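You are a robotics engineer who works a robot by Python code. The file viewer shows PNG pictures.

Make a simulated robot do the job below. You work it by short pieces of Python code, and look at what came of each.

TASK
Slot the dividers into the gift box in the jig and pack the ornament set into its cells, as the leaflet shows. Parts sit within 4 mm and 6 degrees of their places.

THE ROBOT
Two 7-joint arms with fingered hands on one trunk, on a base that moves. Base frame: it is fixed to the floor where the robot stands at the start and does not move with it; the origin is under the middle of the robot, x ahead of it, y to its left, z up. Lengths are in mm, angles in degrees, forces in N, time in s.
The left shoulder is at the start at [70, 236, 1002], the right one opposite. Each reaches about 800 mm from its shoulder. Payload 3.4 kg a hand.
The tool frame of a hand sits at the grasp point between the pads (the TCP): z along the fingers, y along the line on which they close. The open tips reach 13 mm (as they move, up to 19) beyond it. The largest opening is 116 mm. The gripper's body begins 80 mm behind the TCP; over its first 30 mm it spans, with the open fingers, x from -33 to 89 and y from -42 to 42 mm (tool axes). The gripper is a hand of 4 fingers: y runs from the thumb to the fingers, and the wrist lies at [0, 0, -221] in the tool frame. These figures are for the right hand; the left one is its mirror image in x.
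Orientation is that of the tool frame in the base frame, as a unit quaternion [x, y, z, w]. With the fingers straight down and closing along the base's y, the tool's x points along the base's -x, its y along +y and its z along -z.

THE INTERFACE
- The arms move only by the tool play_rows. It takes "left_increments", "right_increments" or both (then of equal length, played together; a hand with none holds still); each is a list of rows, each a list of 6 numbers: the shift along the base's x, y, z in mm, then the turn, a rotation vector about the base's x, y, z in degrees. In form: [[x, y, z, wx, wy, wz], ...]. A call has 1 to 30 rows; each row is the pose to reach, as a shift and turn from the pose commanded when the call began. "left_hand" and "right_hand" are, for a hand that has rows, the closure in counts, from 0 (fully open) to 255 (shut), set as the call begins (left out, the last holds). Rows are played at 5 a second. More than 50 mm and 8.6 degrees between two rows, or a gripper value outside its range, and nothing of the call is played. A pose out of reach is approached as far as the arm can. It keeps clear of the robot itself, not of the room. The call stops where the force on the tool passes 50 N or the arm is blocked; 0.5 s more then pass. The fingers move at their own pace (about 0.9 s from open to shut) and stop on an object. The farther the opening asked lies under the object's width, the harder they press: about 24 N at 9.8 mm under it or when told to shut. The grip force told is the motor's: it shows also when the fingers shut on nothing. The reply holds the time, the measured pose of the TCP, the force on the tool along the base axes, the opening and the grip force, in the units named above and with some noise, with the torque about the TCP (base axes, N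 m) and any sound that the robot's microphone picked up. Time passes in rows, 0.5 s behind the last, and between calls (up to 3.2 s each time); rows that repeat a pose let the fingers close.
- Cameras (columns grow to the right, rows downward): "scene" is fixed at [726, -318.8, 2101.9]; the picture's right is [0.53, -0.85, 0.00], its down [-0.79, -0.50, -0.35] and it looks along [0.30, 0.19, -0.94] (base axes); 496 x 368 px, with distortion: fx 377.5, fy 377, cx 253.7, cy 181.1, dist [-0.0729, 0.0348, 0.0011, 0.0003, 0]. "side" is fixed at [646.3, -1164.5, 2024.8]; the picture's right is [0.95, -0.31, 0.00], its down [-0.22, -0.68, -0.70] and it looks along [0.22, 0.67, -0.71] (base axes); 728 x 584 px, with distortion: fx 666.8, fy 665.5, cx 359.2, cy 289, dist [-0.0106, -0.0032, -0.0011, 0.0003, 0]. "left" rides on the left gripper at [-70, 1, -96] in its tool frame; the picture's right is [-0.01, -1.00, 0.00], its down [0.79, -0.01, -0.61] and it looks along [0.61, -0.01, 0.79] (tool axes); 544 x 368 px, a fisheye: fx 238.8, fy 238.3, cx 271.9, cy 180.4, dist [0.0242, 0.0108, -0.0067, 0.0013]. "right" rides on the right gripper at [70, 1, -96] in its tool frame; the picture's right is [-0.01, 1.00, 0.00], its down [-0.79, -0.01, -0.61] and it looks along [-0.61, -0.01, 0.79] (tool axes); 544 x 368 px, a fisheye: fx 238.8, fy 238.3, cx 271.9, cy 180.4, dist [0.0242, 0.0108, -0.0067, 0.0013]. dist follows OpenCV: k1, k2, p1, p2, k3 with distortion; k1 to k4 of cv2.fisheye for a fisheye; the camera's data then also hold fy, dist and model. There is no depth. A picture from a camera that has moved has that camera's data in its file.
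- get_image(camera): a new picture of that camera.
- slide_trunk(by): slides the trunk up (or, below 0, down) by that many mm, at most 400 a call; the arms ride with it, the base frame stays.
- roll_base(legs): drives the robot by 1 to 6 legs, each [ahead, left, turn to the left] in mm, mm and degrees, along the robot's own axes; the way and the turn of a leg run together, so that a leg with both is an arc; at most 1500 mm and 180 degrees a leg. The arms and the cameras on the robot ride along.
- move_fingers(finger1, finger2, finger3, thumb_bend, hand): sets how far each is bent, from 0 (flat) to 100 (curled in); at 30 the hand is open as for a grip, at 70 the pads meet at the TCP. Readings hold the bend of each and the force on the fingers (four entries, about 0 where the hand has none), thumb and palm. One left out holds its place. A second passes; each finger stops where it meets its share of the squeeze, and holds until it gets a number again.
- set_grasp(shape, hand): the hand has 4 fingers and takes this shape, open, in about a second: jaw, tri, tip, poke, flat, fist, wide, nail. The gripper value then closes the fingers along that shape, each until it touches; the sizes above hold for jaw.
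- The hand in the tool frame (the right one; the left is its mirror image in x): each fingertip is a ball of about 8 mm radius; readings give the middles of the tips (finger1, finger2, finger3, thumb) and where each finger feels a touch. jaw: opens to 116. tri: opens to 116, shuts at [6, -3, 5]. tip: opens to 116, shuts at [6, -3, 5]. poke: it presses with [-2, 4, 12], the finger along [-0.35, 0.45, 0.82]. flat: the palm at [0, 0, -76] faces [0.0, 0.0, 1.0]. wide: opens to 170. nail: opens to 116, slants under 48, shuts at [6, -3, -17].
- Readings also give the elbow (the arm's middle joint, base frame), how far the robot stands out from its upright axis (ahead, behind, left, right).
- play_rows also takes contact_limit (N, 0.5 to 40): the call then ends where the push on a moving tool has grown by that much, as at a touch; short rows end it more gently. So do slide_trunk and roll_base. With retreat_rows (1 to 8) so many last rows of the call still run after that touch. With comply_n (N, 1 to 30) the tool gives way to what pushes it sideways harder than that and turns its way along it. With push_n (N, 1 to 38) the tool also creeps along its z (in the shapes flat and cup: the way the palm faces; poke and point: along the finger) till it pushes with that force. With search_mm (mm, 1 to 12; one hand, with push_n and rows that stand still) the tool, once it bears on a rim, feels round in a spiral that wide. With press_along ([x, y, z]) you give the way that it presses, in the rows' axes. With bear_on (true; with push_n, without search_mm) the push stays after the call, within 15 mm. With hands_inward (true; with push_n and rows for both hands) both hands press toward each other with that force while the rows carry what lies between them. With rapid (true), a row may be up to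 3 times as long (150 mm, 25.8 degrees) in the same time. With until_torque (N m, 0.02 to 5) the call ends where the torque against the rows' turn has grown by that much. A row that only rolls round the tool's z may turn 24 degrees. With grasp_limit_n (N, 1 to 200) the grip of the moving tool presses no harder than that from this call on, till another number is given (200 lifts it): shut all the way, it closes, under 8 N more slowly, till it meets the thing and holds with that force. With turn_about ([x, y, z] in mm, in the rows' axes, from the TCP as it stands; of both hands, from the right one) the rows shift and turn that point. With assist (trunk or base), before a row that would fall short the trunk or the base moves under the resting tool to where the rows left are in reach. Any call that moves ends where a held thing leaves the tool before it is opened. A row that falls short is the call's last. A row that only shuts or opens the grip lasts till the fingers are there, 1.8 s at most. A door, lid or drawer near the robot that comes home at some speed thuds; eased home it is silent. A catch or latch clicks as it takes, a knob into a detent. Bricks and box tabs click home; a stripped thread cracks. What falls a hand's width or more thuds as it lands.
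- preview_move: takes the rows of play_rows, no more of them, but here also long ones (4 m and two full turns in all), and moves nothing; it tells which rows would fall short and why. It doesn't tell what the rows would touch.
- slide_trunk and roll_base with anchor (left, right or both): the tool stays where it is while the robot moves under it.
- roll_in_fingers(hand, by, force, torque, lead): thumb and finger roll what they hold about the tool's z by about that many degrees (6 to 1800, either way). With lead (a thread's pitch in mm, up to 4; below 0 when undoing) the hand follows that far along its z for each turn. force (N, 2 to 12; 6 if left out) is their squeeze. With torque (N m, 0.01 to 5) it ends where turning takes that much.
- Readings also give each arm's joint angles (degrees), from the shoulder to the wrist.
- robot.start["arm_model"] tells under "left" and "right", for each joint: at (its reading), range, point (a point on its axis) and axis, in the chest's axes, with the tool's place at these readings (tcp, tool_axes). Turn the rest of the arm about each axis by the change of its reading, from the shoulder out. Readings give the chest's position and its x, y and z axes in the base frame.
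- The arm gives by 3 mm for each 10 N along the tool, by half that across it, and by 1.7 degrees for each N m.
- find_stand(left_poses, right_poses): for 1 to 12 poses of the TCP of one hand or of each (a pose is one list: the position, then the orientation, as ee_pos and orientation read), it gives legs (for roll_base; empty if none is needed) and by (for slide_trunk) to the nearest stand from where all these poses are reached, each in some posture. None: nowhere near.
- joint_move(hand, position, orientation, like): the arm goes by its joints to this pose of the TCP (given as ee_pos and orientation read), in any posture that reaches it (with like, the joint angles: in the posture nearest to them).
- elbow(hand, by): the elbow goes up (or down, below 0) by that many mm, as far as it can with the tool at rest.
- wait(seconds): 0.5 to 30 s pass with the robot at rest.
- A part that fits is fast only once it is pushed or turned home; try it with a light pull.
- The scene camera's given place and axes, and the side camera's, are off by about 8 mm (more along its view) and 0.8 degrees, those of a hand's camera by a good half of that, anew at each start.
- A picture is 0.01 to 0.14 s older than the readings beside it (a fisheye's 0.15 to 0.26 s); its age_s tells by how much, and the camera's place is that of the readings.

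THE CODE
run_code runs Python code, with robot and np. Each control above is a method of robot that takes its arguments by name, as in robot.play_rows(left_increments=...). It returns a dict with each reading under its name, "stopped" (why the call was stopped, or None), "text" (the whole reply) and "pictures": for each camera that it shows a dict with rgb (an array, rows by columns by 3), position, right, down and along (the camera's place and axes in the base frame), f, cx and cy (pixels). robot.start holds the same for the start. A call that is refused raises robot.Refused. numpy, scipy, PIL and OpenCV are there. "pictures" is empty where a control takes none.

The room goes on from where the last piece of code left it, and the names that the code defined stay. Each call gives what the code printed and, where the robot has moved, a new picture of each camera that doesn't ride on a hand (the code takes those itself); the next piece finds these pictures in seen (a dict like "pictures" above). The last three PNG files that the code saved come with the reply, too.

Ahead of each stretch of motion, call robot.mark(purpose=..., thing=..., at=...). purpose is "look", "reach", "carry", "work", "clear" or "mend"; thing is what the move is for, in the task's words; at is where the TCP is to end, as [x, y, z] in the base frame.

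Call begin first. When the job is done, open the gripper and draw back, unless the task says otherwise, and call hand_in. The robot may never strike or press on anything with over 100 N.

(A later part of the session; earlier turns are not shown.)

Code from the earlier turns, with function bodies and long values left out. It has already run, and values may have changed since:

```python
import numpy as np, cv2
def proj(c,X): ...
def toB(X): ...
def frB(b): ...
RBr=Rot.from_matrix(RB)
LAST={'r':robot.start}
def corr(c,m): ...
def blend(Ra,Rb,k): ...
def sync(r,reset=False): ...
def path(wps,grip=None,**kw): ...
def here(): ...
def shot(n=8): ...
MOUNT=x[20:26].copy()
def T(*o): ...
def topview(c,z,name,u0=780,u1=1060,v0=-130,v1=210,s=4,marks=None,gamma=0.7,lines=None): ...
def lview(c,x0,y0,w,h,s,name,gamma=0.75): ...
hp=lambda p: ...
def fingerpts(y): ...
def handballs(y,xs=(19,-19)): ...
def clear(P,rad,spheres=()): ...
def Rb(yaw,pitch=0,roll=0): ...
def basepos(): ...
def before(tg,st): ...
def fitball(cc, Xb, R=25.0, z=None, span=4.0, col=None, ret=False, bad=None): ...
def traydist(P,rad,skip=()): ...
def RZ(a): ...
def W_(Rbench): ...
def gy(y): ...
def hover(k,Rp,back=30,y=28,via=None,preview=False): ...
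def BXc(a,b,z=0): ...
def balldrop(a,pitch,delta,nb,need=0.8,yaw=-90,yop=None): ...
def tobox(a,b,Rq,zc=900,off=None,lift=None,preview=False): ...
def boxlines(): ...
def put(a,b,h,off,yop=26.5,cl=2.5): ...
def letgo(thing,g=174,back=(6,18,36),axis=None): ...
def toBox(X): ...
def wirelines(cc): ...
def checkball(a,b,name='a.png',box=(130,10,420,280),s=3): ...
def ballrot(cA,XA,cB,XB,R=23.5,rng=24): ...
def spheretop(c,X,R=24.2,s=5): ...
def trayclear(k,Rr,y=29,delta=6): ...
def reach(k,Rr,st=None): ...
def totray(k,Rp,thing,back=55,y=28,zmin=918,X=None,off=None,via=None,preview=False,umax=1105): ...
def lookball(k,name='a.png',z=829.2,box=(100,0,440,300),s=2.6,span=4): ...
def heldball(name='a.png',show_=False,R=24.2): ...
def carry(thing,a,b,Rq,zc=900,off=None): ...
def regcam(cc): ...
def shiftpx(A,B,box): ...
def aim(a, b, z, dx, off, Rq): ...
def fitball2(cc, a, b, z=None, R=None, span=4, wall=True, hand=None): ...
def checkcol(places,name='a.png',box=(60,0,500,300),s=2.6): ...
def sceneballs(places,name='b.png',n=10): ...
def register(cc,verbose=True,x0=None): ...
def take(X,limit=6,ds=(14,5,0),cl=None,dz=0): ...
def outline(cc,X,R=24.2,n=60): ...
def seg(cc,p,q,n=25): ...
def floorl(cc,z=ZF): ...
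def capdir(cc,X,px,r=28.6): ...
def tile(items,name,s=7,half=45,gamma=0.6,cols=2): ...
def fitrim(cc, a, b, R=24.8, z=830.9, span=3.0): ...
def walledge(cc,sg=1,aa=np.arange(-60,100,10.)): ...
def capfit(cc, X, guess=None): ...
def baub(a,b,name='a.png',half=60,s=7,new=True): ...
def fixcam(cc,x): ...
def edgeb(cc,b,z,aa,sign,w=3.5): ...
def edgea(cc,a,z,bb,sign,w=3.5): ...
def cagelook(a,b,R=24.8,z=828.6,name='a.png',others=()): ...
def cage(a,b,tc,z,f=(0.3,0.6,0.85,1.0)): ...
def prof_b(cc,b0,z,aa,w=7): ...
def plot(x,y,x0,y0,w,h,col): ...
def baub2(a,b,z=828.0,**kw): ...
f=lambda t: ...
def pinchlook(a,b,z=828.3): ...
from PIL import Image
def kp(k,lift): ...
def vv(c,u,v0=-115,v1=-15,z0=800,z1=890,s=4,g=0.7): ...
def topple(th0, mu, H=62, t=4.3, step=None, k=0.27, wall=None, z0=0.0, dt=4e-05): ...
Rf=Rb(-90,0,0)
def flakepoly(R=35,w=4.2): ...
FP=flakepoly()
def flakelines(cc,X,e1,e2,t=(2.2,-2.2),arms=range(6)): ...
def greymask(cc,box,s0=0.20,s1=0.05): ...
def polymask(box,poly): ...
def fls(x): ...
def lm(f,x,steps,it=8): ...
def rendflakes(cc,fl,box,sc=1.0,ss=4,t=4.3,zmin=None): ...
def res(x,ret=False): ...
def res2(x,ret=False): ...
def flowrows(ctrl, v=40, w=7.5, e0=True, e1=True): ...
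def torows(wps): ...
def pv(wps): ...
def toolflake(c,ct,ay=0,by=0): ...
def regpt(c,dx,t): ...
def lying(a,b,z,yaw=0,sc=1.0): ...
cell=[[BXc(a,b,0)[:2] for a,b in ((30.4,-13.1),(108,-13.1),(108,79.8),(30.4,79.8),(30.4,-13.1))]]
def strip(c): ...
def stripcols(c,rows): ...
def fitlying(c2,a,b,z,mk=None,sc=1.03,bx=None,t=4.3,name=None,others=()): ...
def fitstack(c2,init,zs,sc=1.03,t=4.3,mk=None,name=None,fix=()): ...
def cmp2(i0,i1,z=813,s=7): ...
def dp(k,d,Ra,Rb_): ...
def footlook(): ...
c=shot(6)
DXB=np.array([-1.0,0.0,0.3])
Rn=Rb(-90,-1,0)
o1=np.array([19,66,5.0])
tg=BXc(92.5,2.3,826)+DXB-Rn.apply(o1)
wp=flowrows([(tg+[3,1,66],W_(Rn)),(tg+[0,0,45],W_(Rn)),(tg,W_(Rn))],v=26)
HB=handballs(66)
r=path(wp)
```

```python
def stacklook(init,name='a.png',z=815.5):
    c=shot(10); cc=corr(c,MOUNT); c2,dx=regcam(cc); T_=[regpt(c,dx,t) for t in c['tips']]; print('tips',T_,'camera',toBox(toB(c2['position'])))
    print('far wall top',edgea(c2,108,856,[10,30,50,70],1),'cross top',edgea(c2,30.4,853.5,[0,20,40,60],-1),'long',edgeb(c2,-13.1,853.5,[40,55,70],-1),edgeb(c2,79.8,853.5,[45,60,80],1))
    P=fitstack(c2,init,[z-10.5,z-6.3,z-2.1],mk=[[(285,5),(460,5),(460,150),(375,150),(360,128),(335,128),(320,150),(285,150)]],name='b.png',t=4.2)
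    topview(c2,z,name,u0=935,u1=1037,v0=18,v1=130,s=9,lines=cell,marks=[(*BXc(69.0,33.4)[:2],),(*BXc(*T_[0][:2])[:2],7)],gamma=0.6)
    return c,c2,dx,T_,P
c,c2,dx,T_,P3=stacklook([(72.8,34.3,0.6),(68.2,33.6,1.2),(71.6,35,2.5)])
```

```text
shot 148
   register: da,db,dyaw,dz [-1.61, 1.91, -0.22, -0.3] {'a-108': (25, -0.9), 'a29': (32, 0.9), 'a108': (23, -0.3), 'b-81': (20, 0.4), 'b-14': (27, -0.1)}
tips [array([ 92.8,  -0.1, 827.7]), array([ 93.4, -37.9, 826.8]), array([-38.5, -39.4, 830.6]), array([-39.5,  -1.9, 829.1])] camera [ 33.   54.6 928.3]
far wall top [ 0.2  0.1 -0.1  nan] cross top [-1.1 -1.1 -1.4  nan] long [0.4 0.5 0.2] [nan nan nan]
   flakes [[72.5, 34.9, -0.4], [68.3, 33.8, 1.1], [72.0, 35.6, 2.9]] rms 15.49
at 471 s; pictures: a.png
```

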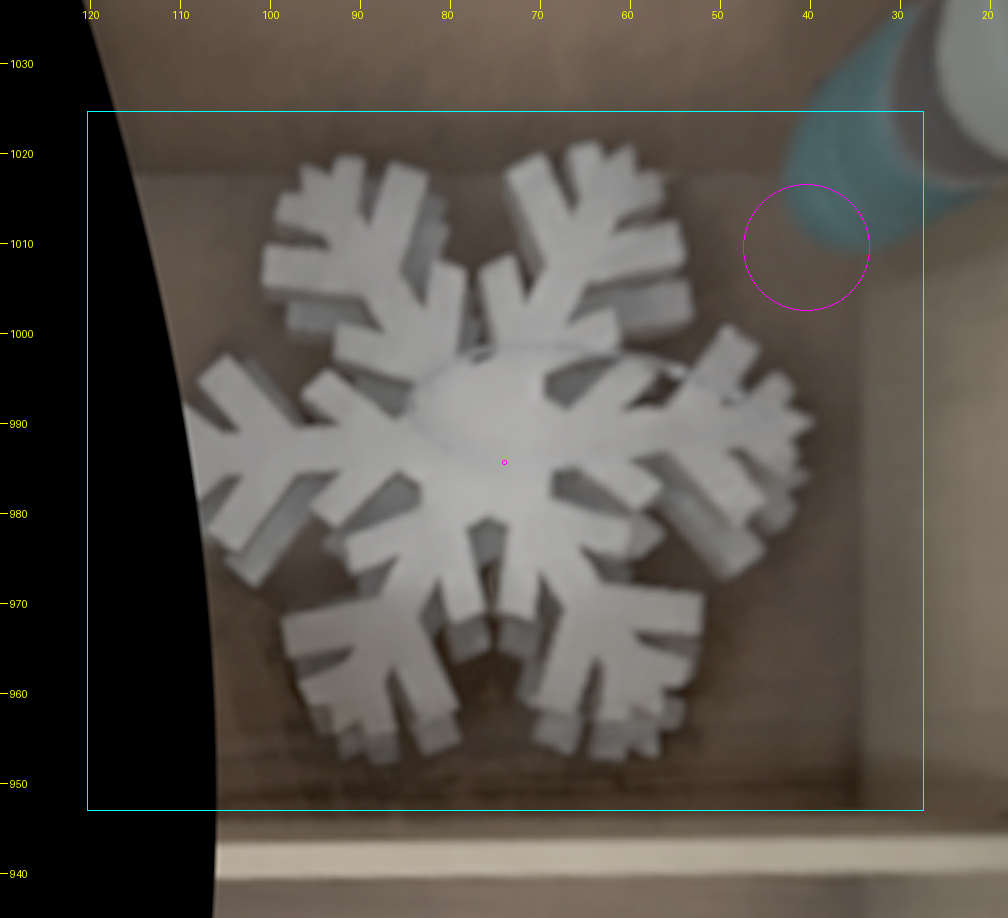

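```python
h=here(); d=np.array([-0.8,3.2,-15.8])
r=path([(h+d*np.array([0.3,0.7,0.25]),W_(Rn)),(h+d*np.array([0.5,1,0.7]),W_(Rn)),(h+d,W_(Rn)),(h+d+[-2.0,0,0],W_(Rn))],contact_limit=4); print(r.get('right_touch'))
```

```text
t 472.1 stop None | est [938.4  26.4 816.6] [-90.03, -0.96, 0.01] meas [937.8  26.3 816.5] F [0.6 0.2 0.6] M [0.04, -0.01, 0.0] gap 115.4 grip 0.1 ff [0.0, 0.2, 0.0, 0.1, 0.1, 0.0]
   tips [[19.0, 65.3, 4.5], [-18.8, 65.7, 5.4], [-19.8, -66.2, 3.7], [17.7, -67.1, 5.2]] q [50.5, 63.3, -61.8, 105.2, 72.7, -86.8, 82.5] chest 1146.1 base [410.8 -67.9] 44.3
None
at 472 s; pictures: scene, side
```

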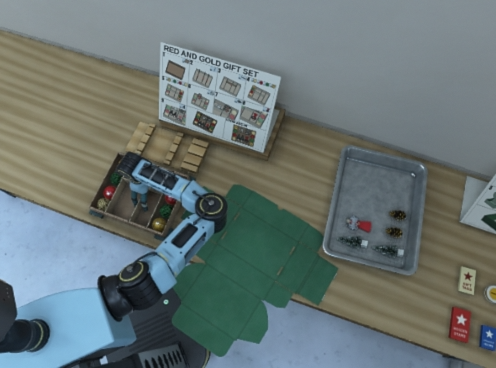

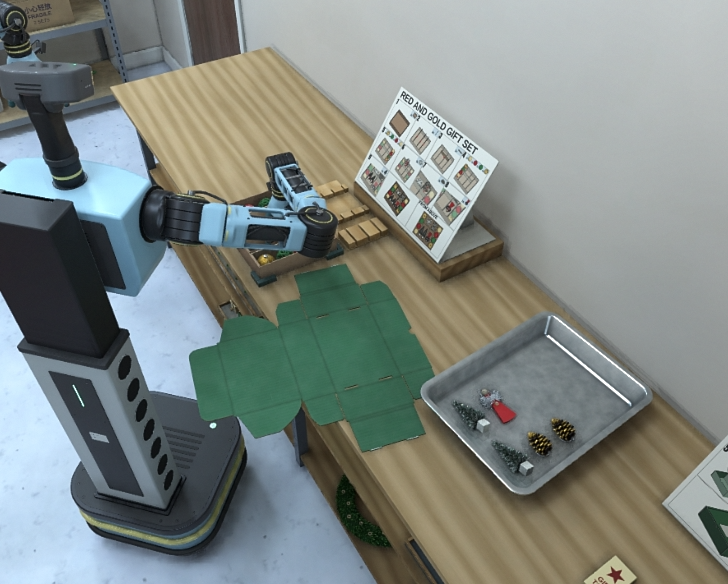

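```python
c,c2,dx,T_,P3=stacklook(P3)
```

```text
shot 149
   register: da,db,dyaw,dz [-1.33, 0.71, -0.32, 1.69] {'a-108': (22, -0.2), 'a29': (29, 1.2), 'a108': (18, -0.3), 'b-81': (3, 1.6), 'b-14': (24, -0.1)}
tips [array([ 88.3,   4.6, 809.3]), array([ 88.9, -33.2, 808.4]), array([-43. , -34.8, 812.3]), array([-44.1,   2.7, 810.8])] camera [ 28.5  59.3 909.9]
far wall top [0.4 0.2 nan nan] cross top [-1.3 -1.4 -1.6 -1.9] long [0.7 0.2 nan] [nan nan nan]
   flakes [[70.9, 36.5, -0.4], [68.3, 33.8, 1.3], [71.0, 35.9, 5.0]] rms 28.55
at 472 s; pictures: a.png
```

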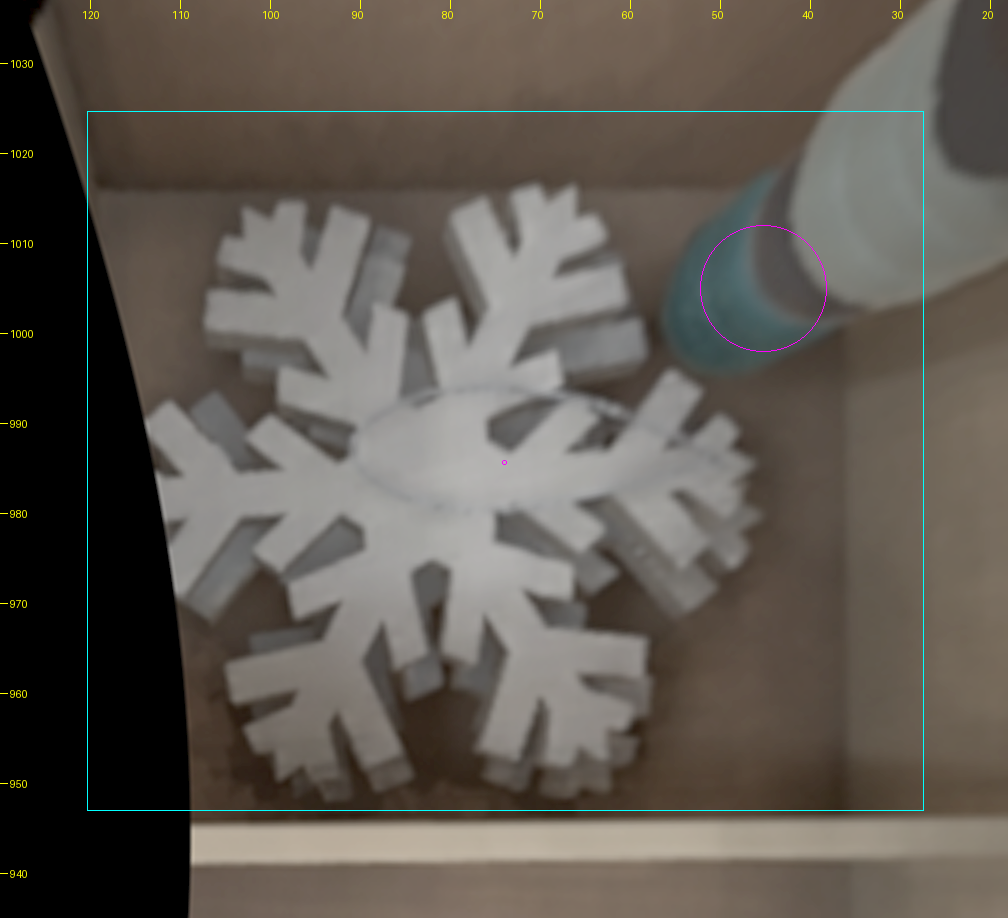

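```python
def stackfit(c2,init,z=815.5,mk=None):
    return fitstack(c2,init,[z-10.5,z-6.3,z-2.1],mk=mk or [[(270,5),(460,5),(460,110),(345,118),(325,150),(270,150)]],name='b.png',t=4.2)
P3=stackfit(c2,[(68.3,39.8,0.5),(63.8,39.5,1.5),(67.1,41.1,3.5)])
h=here(); Rd3=Rb(-90,0.5,-0.3); od=np.array([0,65.5,5.0]); DXB=np.array([-1.2,0.8,0.8])
tg=BXc(P3[2,0]-1.0,P3[2,1]+1.5,826.0)+DXB-Rd3.apply(od)
wp=flowrows([(h+[0,-1,42],None),(h+[0,0,68],None),(tg+[0,0,54],W_(Rd3)),(tg+[0,0,36],W_(Rd3)),(tg,W_(Rd3))],v=24)
HB=handballs(66); print([round(float(clear(toBox(p+Rn.apply(HB[:,:3])-DXB),HB[:,3])),1) for p,_ in wp], [np.round(p-h).tolist() for p,_ in wp])
```

```text
flakes [[68.4, 39.6, -2.3], [64.3, 38.6, -0.0], [67.3, 42.0, 3.3]] rms 16.36
[2.9, 7.8, 8.7, 15.8, 16.6, 25.3, 13.8, 9.2, 8.1, 7.7] [[0.0, -0.0, 7.0], [-0.0, -0.0, 23.0], [0.0, -1.0, 45.0], [-2.0, 5.0, 64.0], [-9.0, 24.0, 68.0], [-17.0, 44.0, 68.0], [-23.0, 58.0, 57.0], [-23.0, 58.0, 36.0], [-23.0, 58.0, 21.0], [-23.0, 58.0, 14.0]]
at 472 s; pictures: none, as the robot has not moved
```

```python
robot.mark(purpose='mend',thing='snowflake',at=frB(tg+[4,-9,-4]).tolist())
r=path(wp)
```

```text
t 474.9 stop None | est [916.6  85.2 828.8] [-90.04, 0.46, -0.34] meas [916.8  85.4 827.7] F [-0.1 -0.3  0.3] M [0.01, 0.01, -0.01] gap 115.2 grip 0.1 ff [0.1, 0.1, 0.1, 0.0, 0.1, 0.1]
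   tips [[18.9, 66.0, 4.7], [-18.8, 65.7, 5.4], [-19.8, -66.2, 3.7], [17.7, -67.1, 5.2]] q [54.3, 51.5, -62.2, 101.5, 68.3, -93.1, 88.7] chest 1146.1 base [410.8 -67.9] 44.3
at 475 s; pictures: scene, side
```

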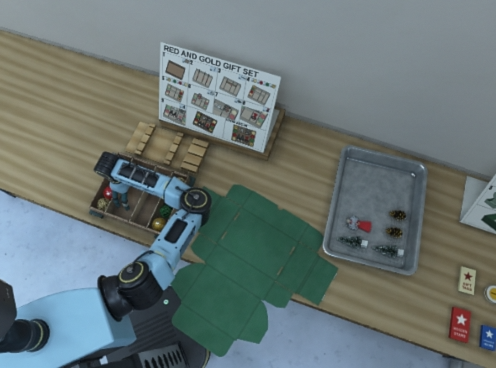

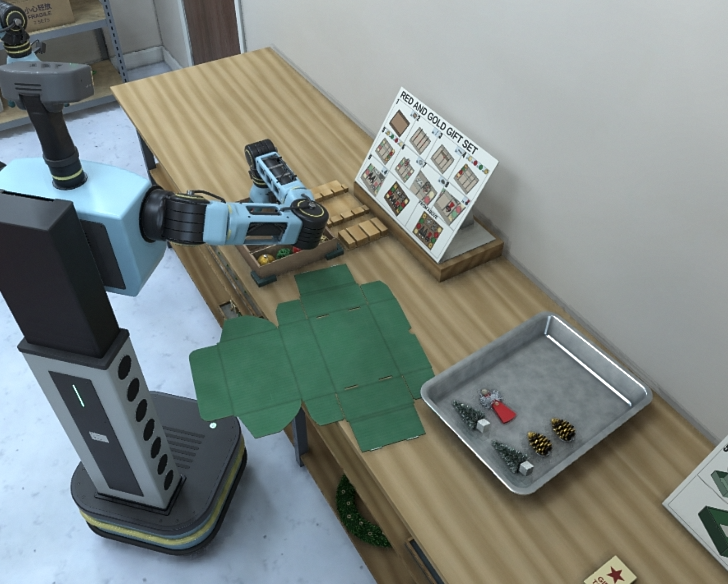

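```python
def stacklook(init,name='a.png',z=815.5,mk=None):
    c=shot(10); cc=corr(c,MOUNT); c2,dx=regcam(cc); T_=[regpt(c,dx,t) for t in c['tips']]; print('tips',T_,'camera',toBox(toB(c2['position'])))
    L=flakelines(c2,*lying(init[2][0],init[2][1],z,init[2][2],1.03),t=(0,))
    topview(c2,z,name,u0=935,u1=1037,v0=18,v1=130,s=9,lines=cell+[[(lambda q:(q[0],q[1]))(lying(*init[2][:2],z,init[2][2],1.03)[0]+p[0]*lying(0,0,0,init[2][2],1.03)[1]+p[1]*lying(0,0,0,init[2][2],1.03)[2]) for p in np.vstack([q,q[:1]])] for q in FP[:42:7]],marks=[(*BXc(69.0,33.4)[:2],),(*BXc(*T_[0][:2])[:2],1),(*BXc(*T_[1][:2])[:2],1)],gamma=0.6)
    return c,c2,dx,T_
c,c2,dx,T_=stacklook(P3)
```

```text
shot 150
   register: da,db,dyaw,dz [-1.41, 0.29, -0.13, 0.85] {'a-108': (19, -0.2), 'a29': (30, 0.3), 'a108': (24, -0.3), 'b-14': (24, -0.1), 'b81': (42, -0.0)}
tips [array([ 67.3,  63.4, 823.7]), array([ 67.1,  25.7, 823.2]), array([-64.8,  24.5, 823.8]), array([-65.8,  62. , 822.1])] camera [  4.5 119.  922.6]
at 475 s; pictures: a.png
```

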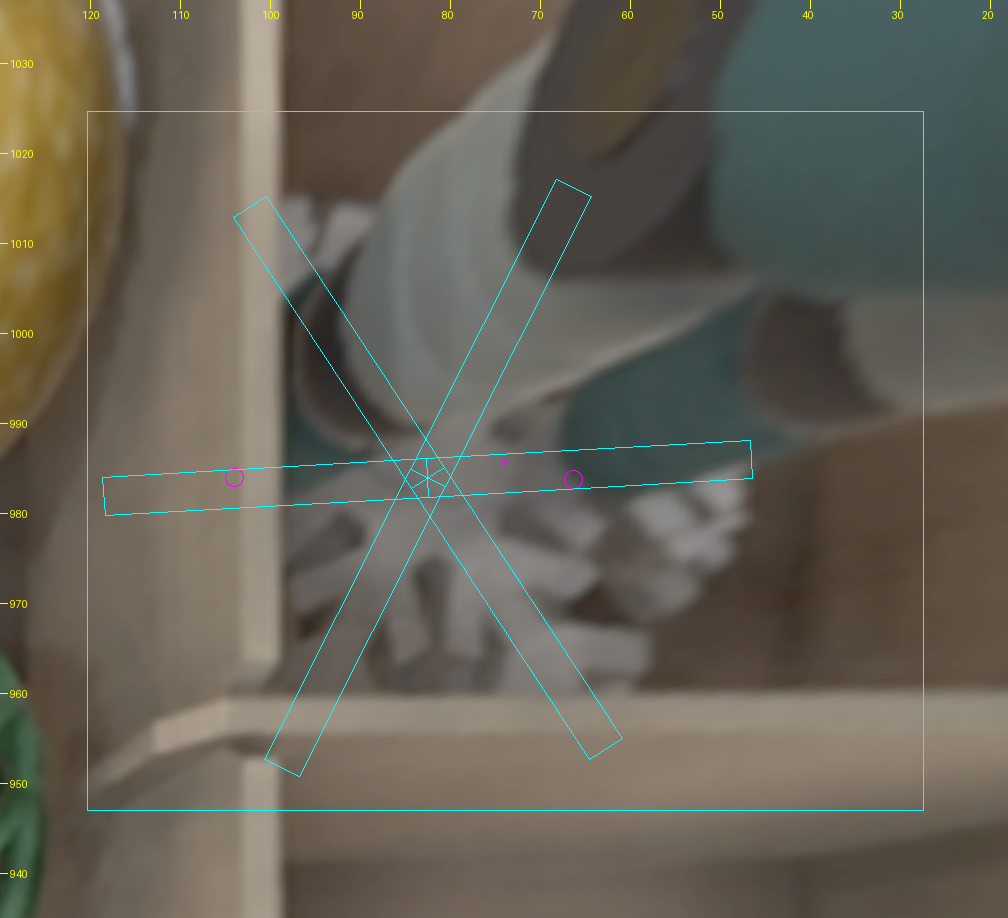

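```python
h=here()
r=path([(h+[0.3,-1.6,-0.8],W_(Rd3)),(h+[0.5,-2.3,-2.0],W_(Rd3))]); print(r.get('right_touch'))
for i in range(3):
    if sum(r['right_finger forces'][:2])>1.8: break
    r=path([(here()+[0.1,-0.2,-0.8],W_(Rd3))]); print(r.get('right_touch'))
h=here(); P0=h+Rd3.apply(od); Rd4=RZ(-1.0)*Rd3
def dq(k,d): Rr=blend(Rd3,Rd4,k); return (P0+np.array(d)*k-Rr.apply(od),W_(Rr))
r=path([dq(k,[3.8,-8.3,0]) for k in (0.2,0.55,0.85,1.0)],contact_limit=6); print(r.get('right_touch'))
```

```text
t 475.5 stop None | est [917.5  83.3 828. ] [-90.09, 0.51, -0.3] meas [917.8  83.6 827.9] F [-0.6 -0.1  0.6] M [0.01, -0.0, 0.02] gap 115.2 grip 0.1 ff [0.1, 0.0, 0.1, 0.0, 0.1, 0.1]
   tips [[18.9, 66.0, 4.7], [-18.8, 65.7, 5.4], [-19.8, -66.2, 3.7], [17.7, -67.1, 5.2]] q [54.1, 52.0, -62.1, 101.9, 68.3, -92.9, 88.6] chest 1146.1 base [410.8 -67.9] 44.3
None
t 475.7 stop None | est [917.7  83.3 827.6] [-90.08, 0.5, -0.3] meas [917.9  83.5 827.7] F [-0.5  0.1  0.1] M [0.01, 0.01, 0.01] gap 115.2 grip 0.1 ff [0.0, 0.0, 0.0, 0.0, 0.0, 0.0]
   tips [[18.9, 66.0, 4.7], [-18.8, 65.7, 5.4], [-19.8, -66.2, 3.7], [17.7, -67.1, 5.2]] q [54.1, 52.0, -62.1, 101.9, 68.3, -92.9, 88.5] chest 1146.1 base [410.8 -67.9] 44.3
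None
t 476.0 stop None | est [917.4  82.8 827.3] [-90.03, 0.52, -0.29] meas [917.4  82.8 827.7] F [-0.1  0.1  1.1] M [0.01, -0.0, 0.03] gap 115.2 grip 0.0 ff [0.2, 0.0, 0.1, 0.0, 0.0, 0.0]
   tips [[18.9, 66.0, 4.7], [-18.8, 65.7, 5.4], [-19.8, -66.2, 3.7], [17.7, -67.1, 5.2]] q [54.0, 52.1, -62.1, 102.0, 68.3, -92.8, 88.5] chest 1146.1 base [410.8 -67.9] 44.3
None
t 476.4 stop None | est [917.6  82.4 826.5] [-90.07, 0.53, -0.3] meas [917.5  82.3 826.6] F [-0.2 -0.6  2. ] M [-0.02, -0.13, 0.0] gap 115.2 grip 0.0 ff [1.1, 0.5, 0.1, 0.0, 0.1, 0.1]
   tips [[18.9, 66.0, 4.7], [-19.3, 65.5, 3.3], [-19.8, -66.2, 3.7], [17.7, -67.1, 5.2]] q [53.8, 52.2, -62.1, 102.1, 68.2, -92.6, 88.5] chest 1146.1 base [410.8 -67.9] 44.3
[[18.7, 66.1, 11.3], [-19.3, 66.5, 12.0], None, None]
t 477.8 stop None | est [921.1  75.1 827. ] [-90.69, 0.77, -0.36] meas [921.   75.  827.4] F [1.3 0.1 1.9] M [-0.01, -0.12, 0.03] gap 115.2 grip 0.0 ff [0.6, 1.0, 0.1, 0.0, 0.0, 0.1]
   tips [[18.9, 66.0, 4.7], [-18.6, 66.4, 5.2], [-19.8, -66.2, 3.7], [17.7, -67.1, 5.2]] q [53.3, 53.6, -61.8, 102.8, 68.3, -92.2, 88.4] chest 1146.1 base [410.8 -67.9] 44.3
[[19.5, 66.6, 12.2], [-19.1, 66.6, 12.0], None, None]
at 478 s; pictures: scene, side
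```

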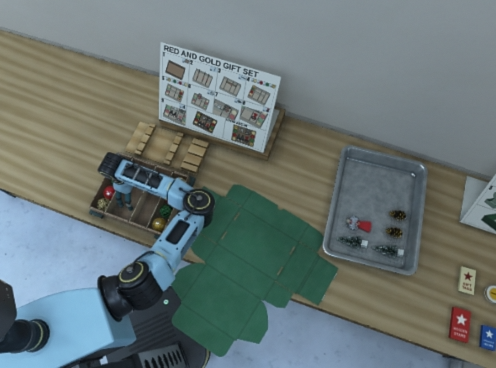

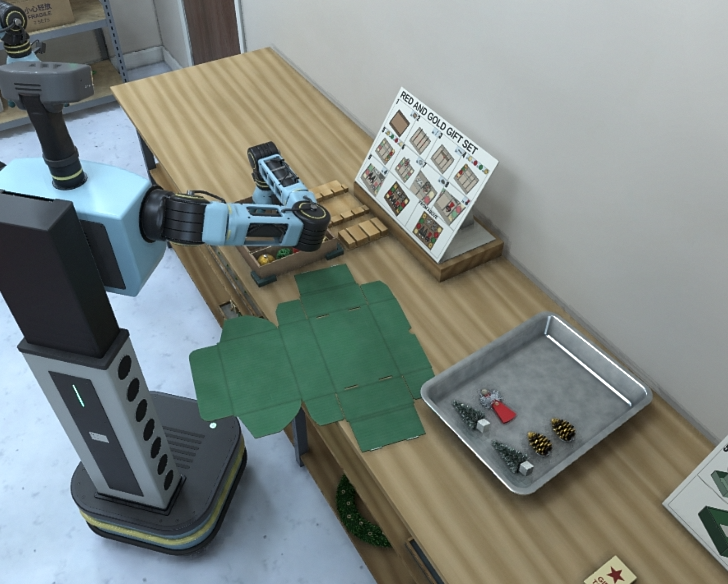

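```python
c,c2,dx,T_=stacklook([(70,36,0),(67,34,0),(71,33.5,2.3)])
```

```text
shot 151
   register: da,db,dyaw,dz [-1.58, 0.83, -0.27, 2.28] {'a-108': (24, -0.4), 'a29': (32, 0.5), 'a108': (22, -0.3), 'b-14': (27, 0.2), 'b81': (49, -0.0)}
tips [array([ 72.1,  52.2, 820.8]), array([ 72.3,  14.7, 820.6]), array([-60.4,  14.5, 820.3]), array([-61. ,  52. , 818.5])] camera [  9.3 108.3 919.5]
at 478 s; pictures: a.png
```

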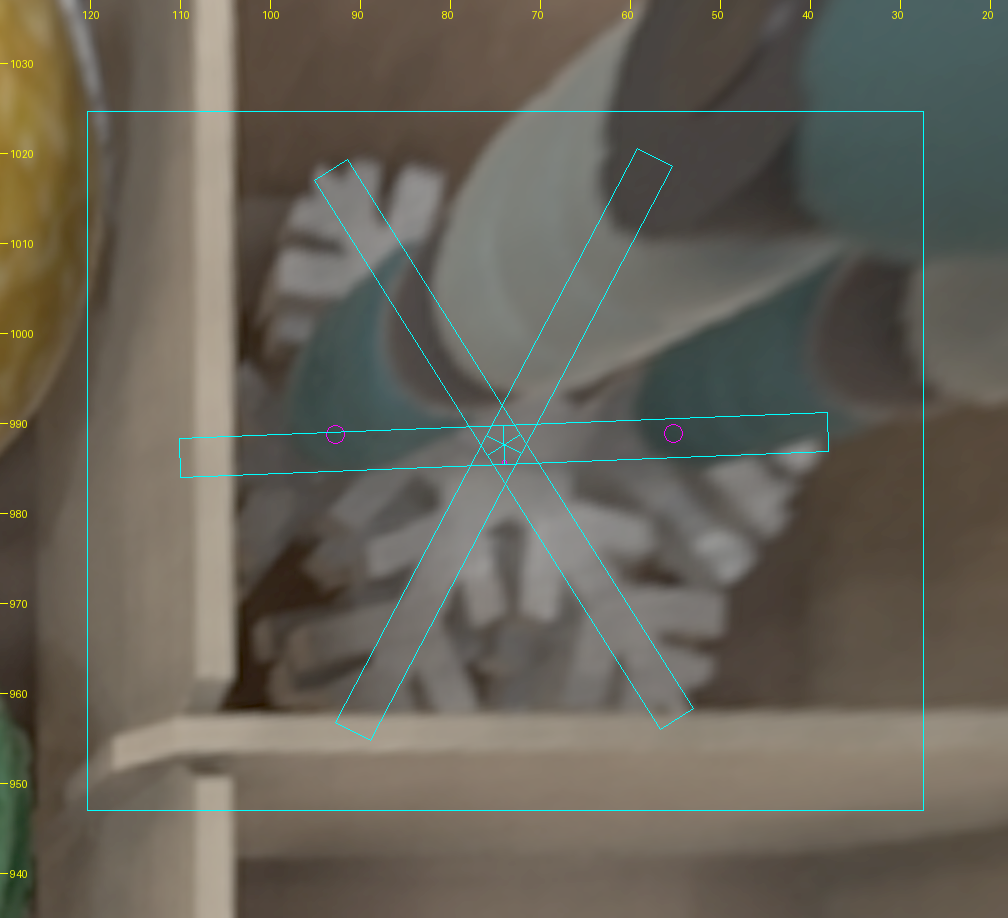

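```python
def upoly(c2,pts,z=815.5): return proj(c2,frB([[u,v,z] for v,u in pts]))
mk=[upoly(c2,[(102.5,959),(102.5,1022),(90,1022),(81,1020),(85,1008),(97,998),(99,988),(90,984),(76,990),(62,992),(58,984),(38,986),(36,975),(46,959)])]
for ini in ([(70,36.5,-1),(67,34,0),(71.3,33.2,2.3)],[(71.5,33.5,0),(68,31,0),(71.3,33.2,2.3)],[(69,39,0),(65,37,0),(71.3,33.2,2.3)]):
    P=fitstack(c2,ini,[805,809.2,813.4],mk=mk,name='b.png',t=4.2)
topview(c2,811.3,'a.png',u0=950,u1=1025,v0=30,v1=112,s=13,gamma=0.5)
```

```text
flakes [[69.0, 36.9, -0.2], [68.2, 32.2, 0.7], [71.8, 33.2, 4.5]] rms 12.51
   flakes [[74.3, 32.2, 0.7], [68.6, 32.0, 0.6], [71.7, 33.2, 4.4]] rms 12.33
   flakes [[69.3, 35.8, 0.2], [66.1, 36.4, -1.5], [71.6, 33.2, 4.5]] rms 13.06
at 478 s; pictures: b.png, a.png
```

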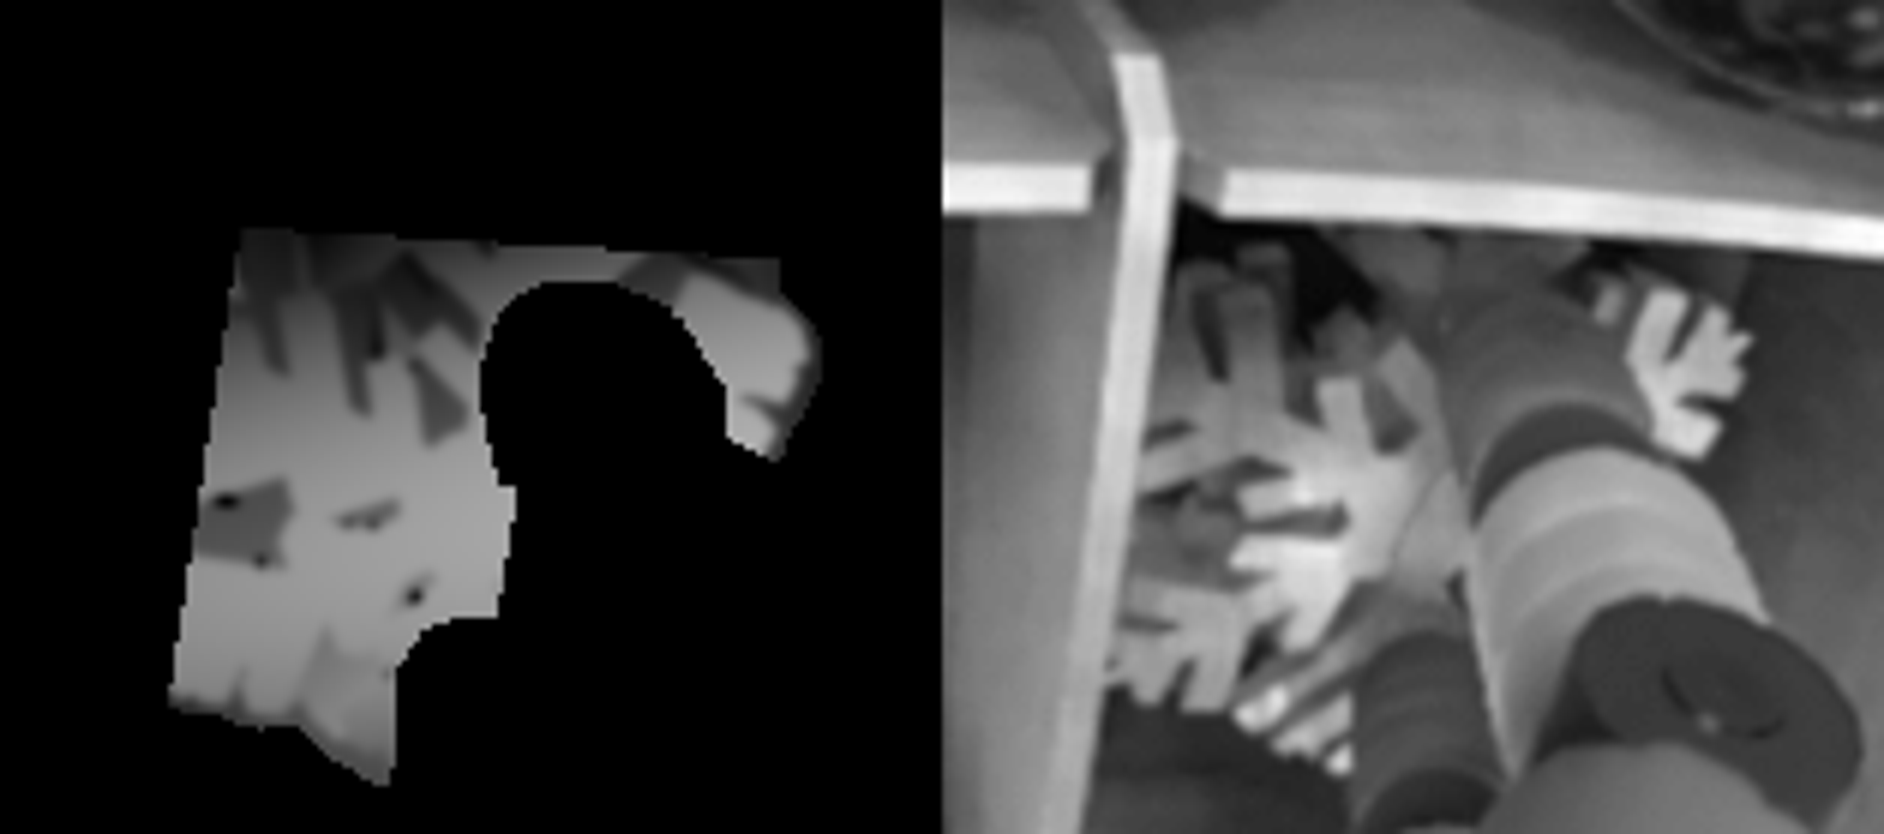

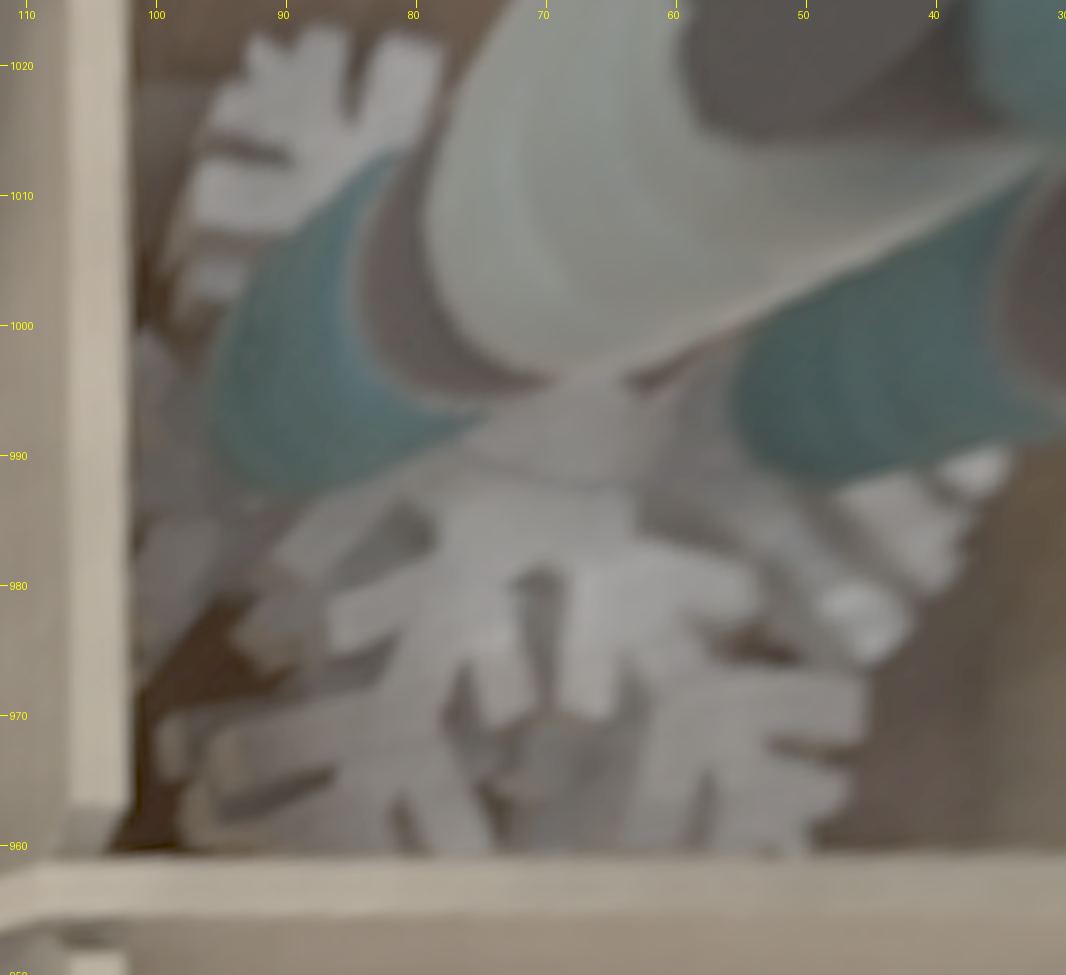

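```python
h=here(); P0=h+Rd4.apply(od); Rd5=RZ(-1.6)*Rd4
def dq(k,d): Rr=blend(Rd4,Rd5,k); return (P0+np.array(d)*k-Rr.apply(od),W_(Rr))
r=path([dq(k,[-2.2,1.4,-0.2]) for k in (0.5,1.0)]); print(r.get('right_touch'))
```

```text
t 478.7 stop None | est [918.8  78.3 826.9] [-92.62, 0.5, -0.42] meas [918.6  78.2 827.1] F [ 0.8 -0.1  1.2] M [-0.01, -0.04, 0.0] gap 115.5 grip 0.2 ff [0.6, 0.3, 0.1, 0.0, 0.1, 0.1]
   tips [[19.2, 66.2, 3.4], [-19.4, 65.5, 4.8], [-19.8, -66.2, 3.7], [17.7, -67.1, 5.2]] q [53.3, 52.8, -61.6, 102.5, 68.3, -92.8, 90.8] chest 1146.1 base [410.8 -67.9] 44.3
[[19.1, 66.1, 11.9], [-19.1, 66.3, 12.0], None, None]
at 479 s; pictures: scene, side
```

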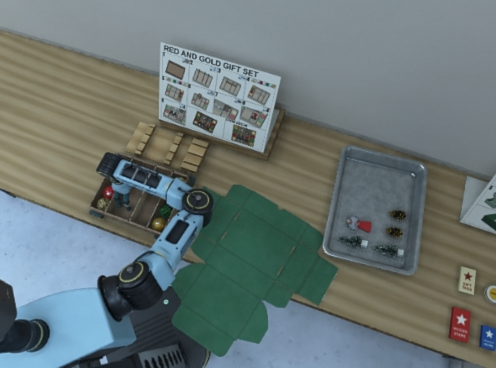

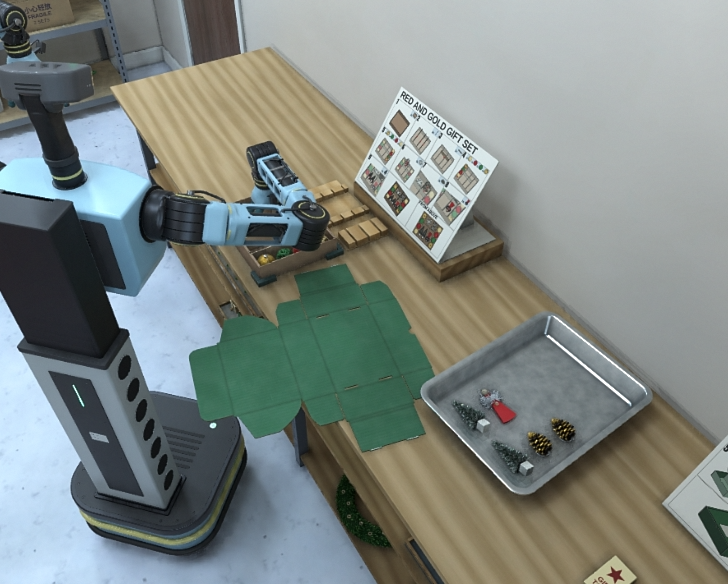

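```python
c=shot(10); cc=corr(c,MOUNT); c2,dx=regcam(cc); cmp2(-2,-1,z=815.5)
for ini in ([(72,33,0),(67,33,0),(70,34,3)],):
    mk=[upoly(c2,[(102.5,960),(102.5,1020),(90,1020),(82,1018),(86,1007),(98,997),(100,987),(91,983),(77,988),(63,990),(59,982),(38,984),(36,975),(46,960)])]
    P=fitstack(c2,ini,[805,809.2,813.4],mk=mk,t=4.2)
```

```text
shot 152
   register: da,db,dyaw,dz [-0.31, 1.56, -0.34, 1.58] {'a-108': (18, -0.4), 'a29': (31, 0.6), 'a108': (25, -0.3), 'b-14': (25, 0.1), 'b81': (46, -0.0)}
   register: da,db,dyaw,dz [-1.58, 0.83, -0.27, 2.28] {'a-108': (24, -0.4), 'a29': (32, 0.5), 'a108': (22, -0.3), 'b-14': (27, 0.2), 'b81': (49, -0.0)}
   register: da,db,dyaw,dz [-0.31, 1.56, -0.34, 1.58] {'a-108': (18, -0.4), 'a29': (31, 0.6), 'a108': (25, -0.3), 'b-14': (25, 0.1), 'b81': (46, -0.0)}
   flakes [[72.7, 34.3, 2.0], [66.9, 31.3, -1.3], [68.6, 32.9, 2.8]] rms 11.87
at 479 s; pictures: a.png
```

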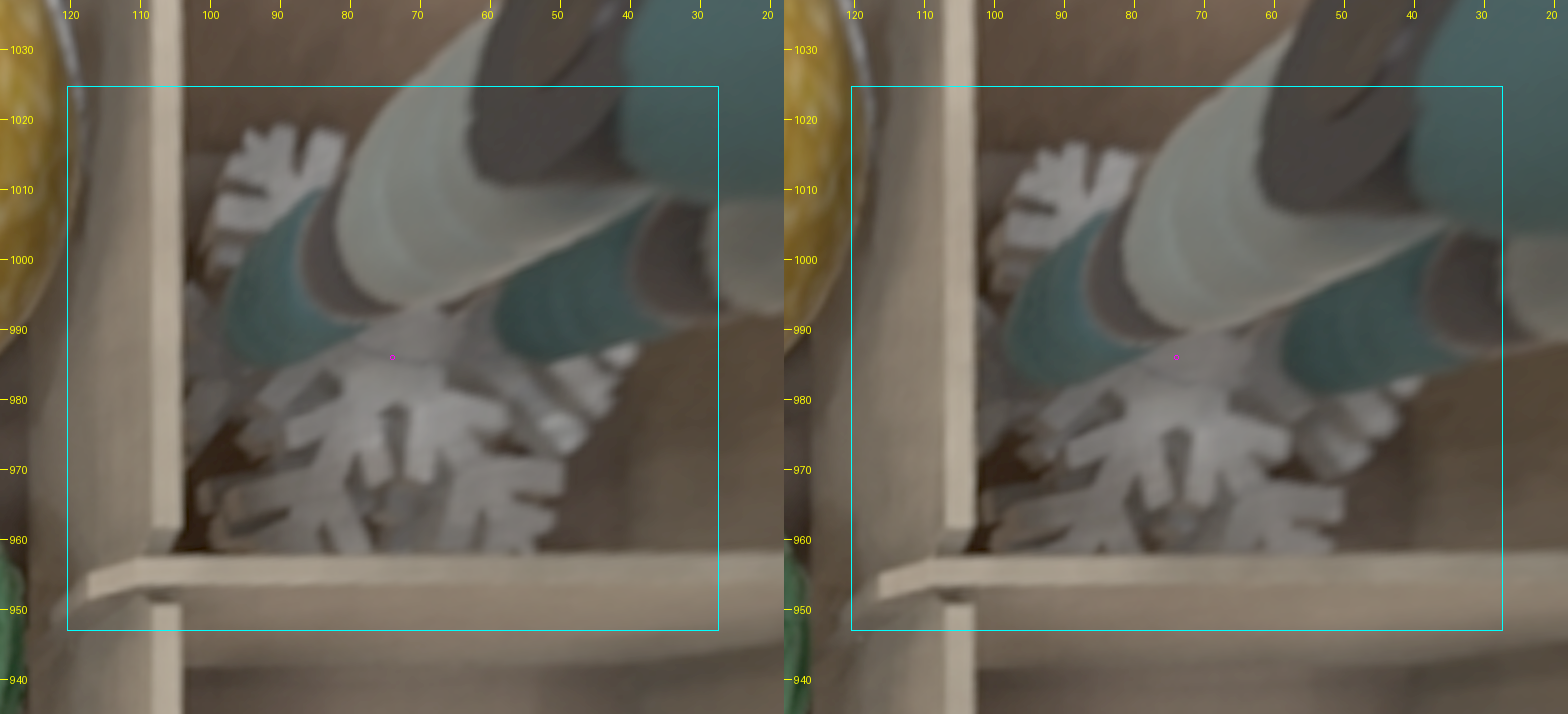

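```python
h=here(); end=BXc(72,0,902)
robot.mark(purpose='clear',thing='snowflake',at=frB(end).tolist())
wp=flowrows([(h+[0,0,45],None),(h+[6,-2,74],W_(Rf)),(end,W_(Rf))],v=30)
HB=handballs(66); print([round(float(clear(toBox(p+Rf.apply(HB[:,:3])-DXB),HB[:,3])),1) for p,_ in wp])
r=path(wp[:3],quiet=True); r=path(wp[3:],grip=gy(34))
```

```text
[14.5, 15.8, 26.9, 31.3, 31.1, 34.5, 34.9]
t 481.4 stop None | est [986.8  40.  901.1] [-90.03, -0.16, -0.06] meas [986.   39.8 900.7] F [ 0.1 -0.3 -0.2] M [0.01, 0.01, 0.03] gap 52.9 grip 0.0 ff [0.0, 0.0, 0.0, 0.0, 0.0, 0.0]
   tips [[20.0, 35.4, 5.2], [-19.0, 35.0, 5.1], [-19.1, -35.1, 4.6], [18.6, -33.8, 5.9]] q [60.1, 59.7, -56.1, 96.8, 76.4, -98.9, 76.1] chest 1148.0 base [410.8 -67.9] 44.3
at 481 s; pictures: scene, side
```

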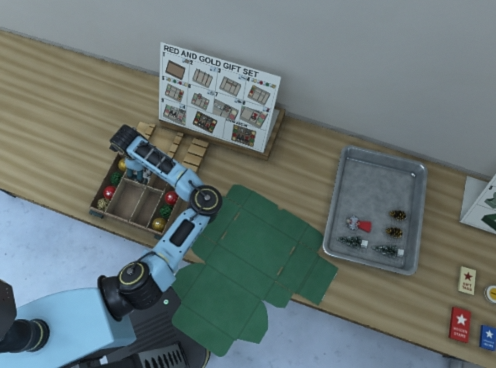

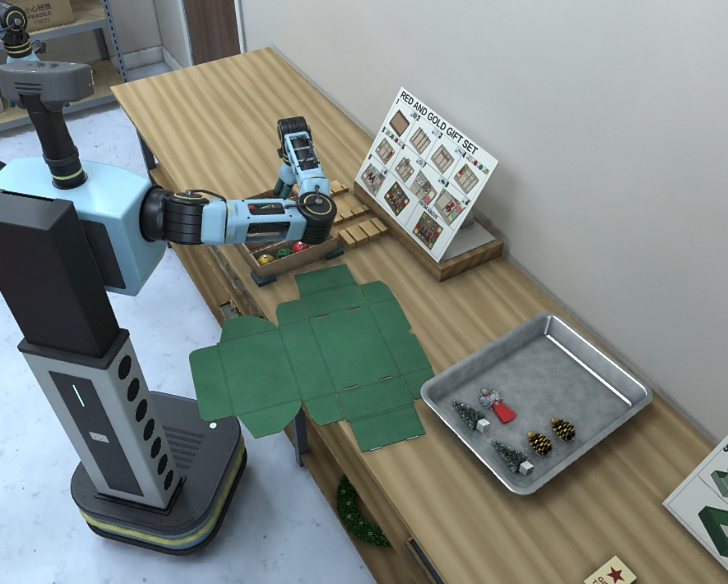

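```python
c=shot(12); cc=corr(c,MOUNT); c2,dx=regcam(cc); print(toBox(toB(c2['position'])))
print('far wall top',edgea(c2,108,856,[10,30,50,70],1),'cross top',edgea(c2,30.4,853.5,[0,20,40,60],-1),'long',edgeb(c2,-13.1,853.5,[40,55,70],-1),edgeb(c2,79.8,853.5,[45,60,80],1))
for ini in ([(71,32.5,-1),(66.4,31.8,-1),(68.4,33,2.5)],[(72.5,34,1),(65.5,31.3,0),(68.4,33,2.5)]):
    P3=fitstack(c2,ini,[805.3,809.5,813.7],name='b.png',t=4.2)
topview(c2,811.6,'a.png',u0=935,u1=1037,v0=18,v1=130,s=9,lines=cell,marks=[(*BXc(69.0,33.4)[:2],)],gamma=0.55)
```

```text
shot 153
   register: da,db,dyaw,dz [-1.04, 1.68, -0.11, 1.34] {'a-108': (42, -0.0), 'a29': (29, 1.0), 'a108': (53, -0.2), 'b-81': (12, 0.4), 'b-14': (37, -0.1), 'b81': (31, 0.1)}
[ 75.5  72.  994.8]
far wall top [ 0.1 -0.1  0.2  0.4] cross top [-0.8 -1.1 -1.3 -1.4] long [ 0.1 -0.1  0.5] [-0.1  0.2  0.4]
   flakes [[71.5, 32.1, -2.1], [65.6, 32.2, -0.7], [67.7, 33.5, 1.8]] rms 13.19
   flakes [[71.9, 32.4, -1.0], [65.5, 32.3, -0.7], [67.7, 33.5, 1.8]] rms 12.96
at 481 s; pictures: b.png, a.png
```

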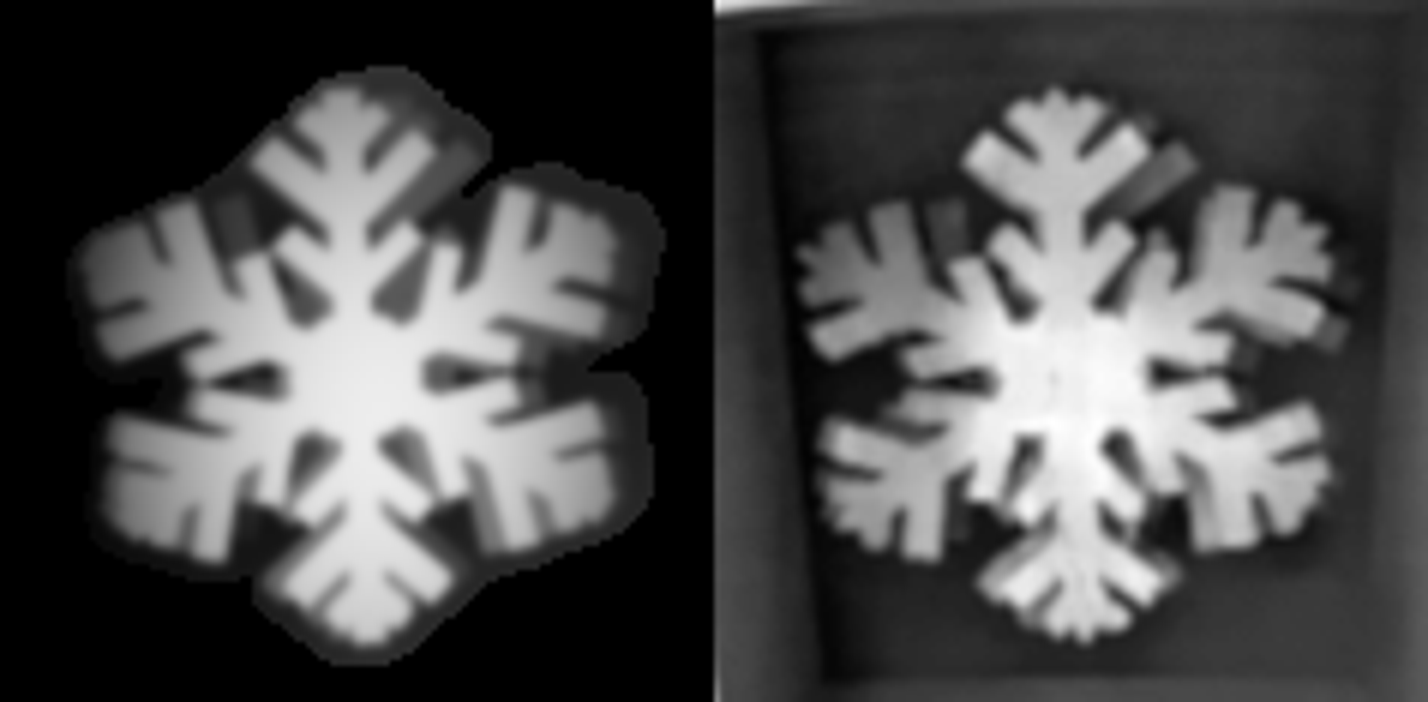

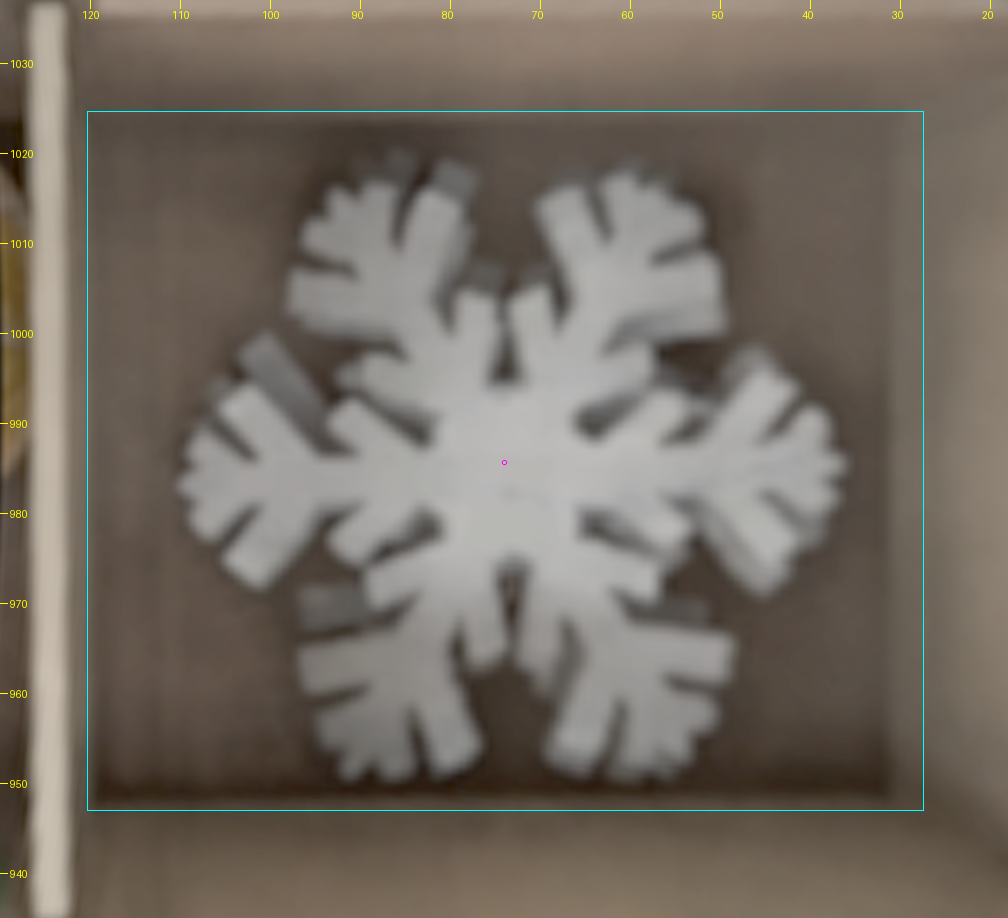

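```python
DXB=np.array([-1.2,0.8,0.6]); Rn=Rb(-90,-4,-8); o1=np.array([19,66,5.0]); axn=Rn.apply([0,0,1])
bot=BXc(43.8,-3.6,811.3)+DXB-Rn.apply(o1); tg=bot-axn*15; h=here()
wp=flowrows([(bot-axn*84+[4,3,0],W_(Rn)),(bot-axn*56,W_(Rn)),(tg,W_(Rn))],v=24)
HB=handballs(66); print([round(float(clear(toBox(p+(RBr.inv()*R_).apply(HB[:,:3])-DXB),HB[:,3])),1) for p,R_ in wp], [np.round(p-tg).tolist() for p,_ in wp])
k=HB[:,2]<-5; print('at the bottom',clear(toBox(bot+Rn.apply(HB[k,:3])-DXB),HB[k,3])); pv(wp)
```

```text
[34.5, 31.0, 34.2, 33.6, 19.4, 7.1, 3.9, 3.4] [[85.0, 17.0, 63.0], [67.0, 16.0, 64.0], [43.0, 14.0, 64.0], [19.0, 12.0, 62.0], [5.0, 8.0, 47.0], [2.0, 3.0, 24.0], [1.0, 1.0, 7.0], [0.0, 0.0, 0.0]]
at the bottom 0.41697623004714757
8 every row is in reach
at 481 s; pictures: scene, side
```

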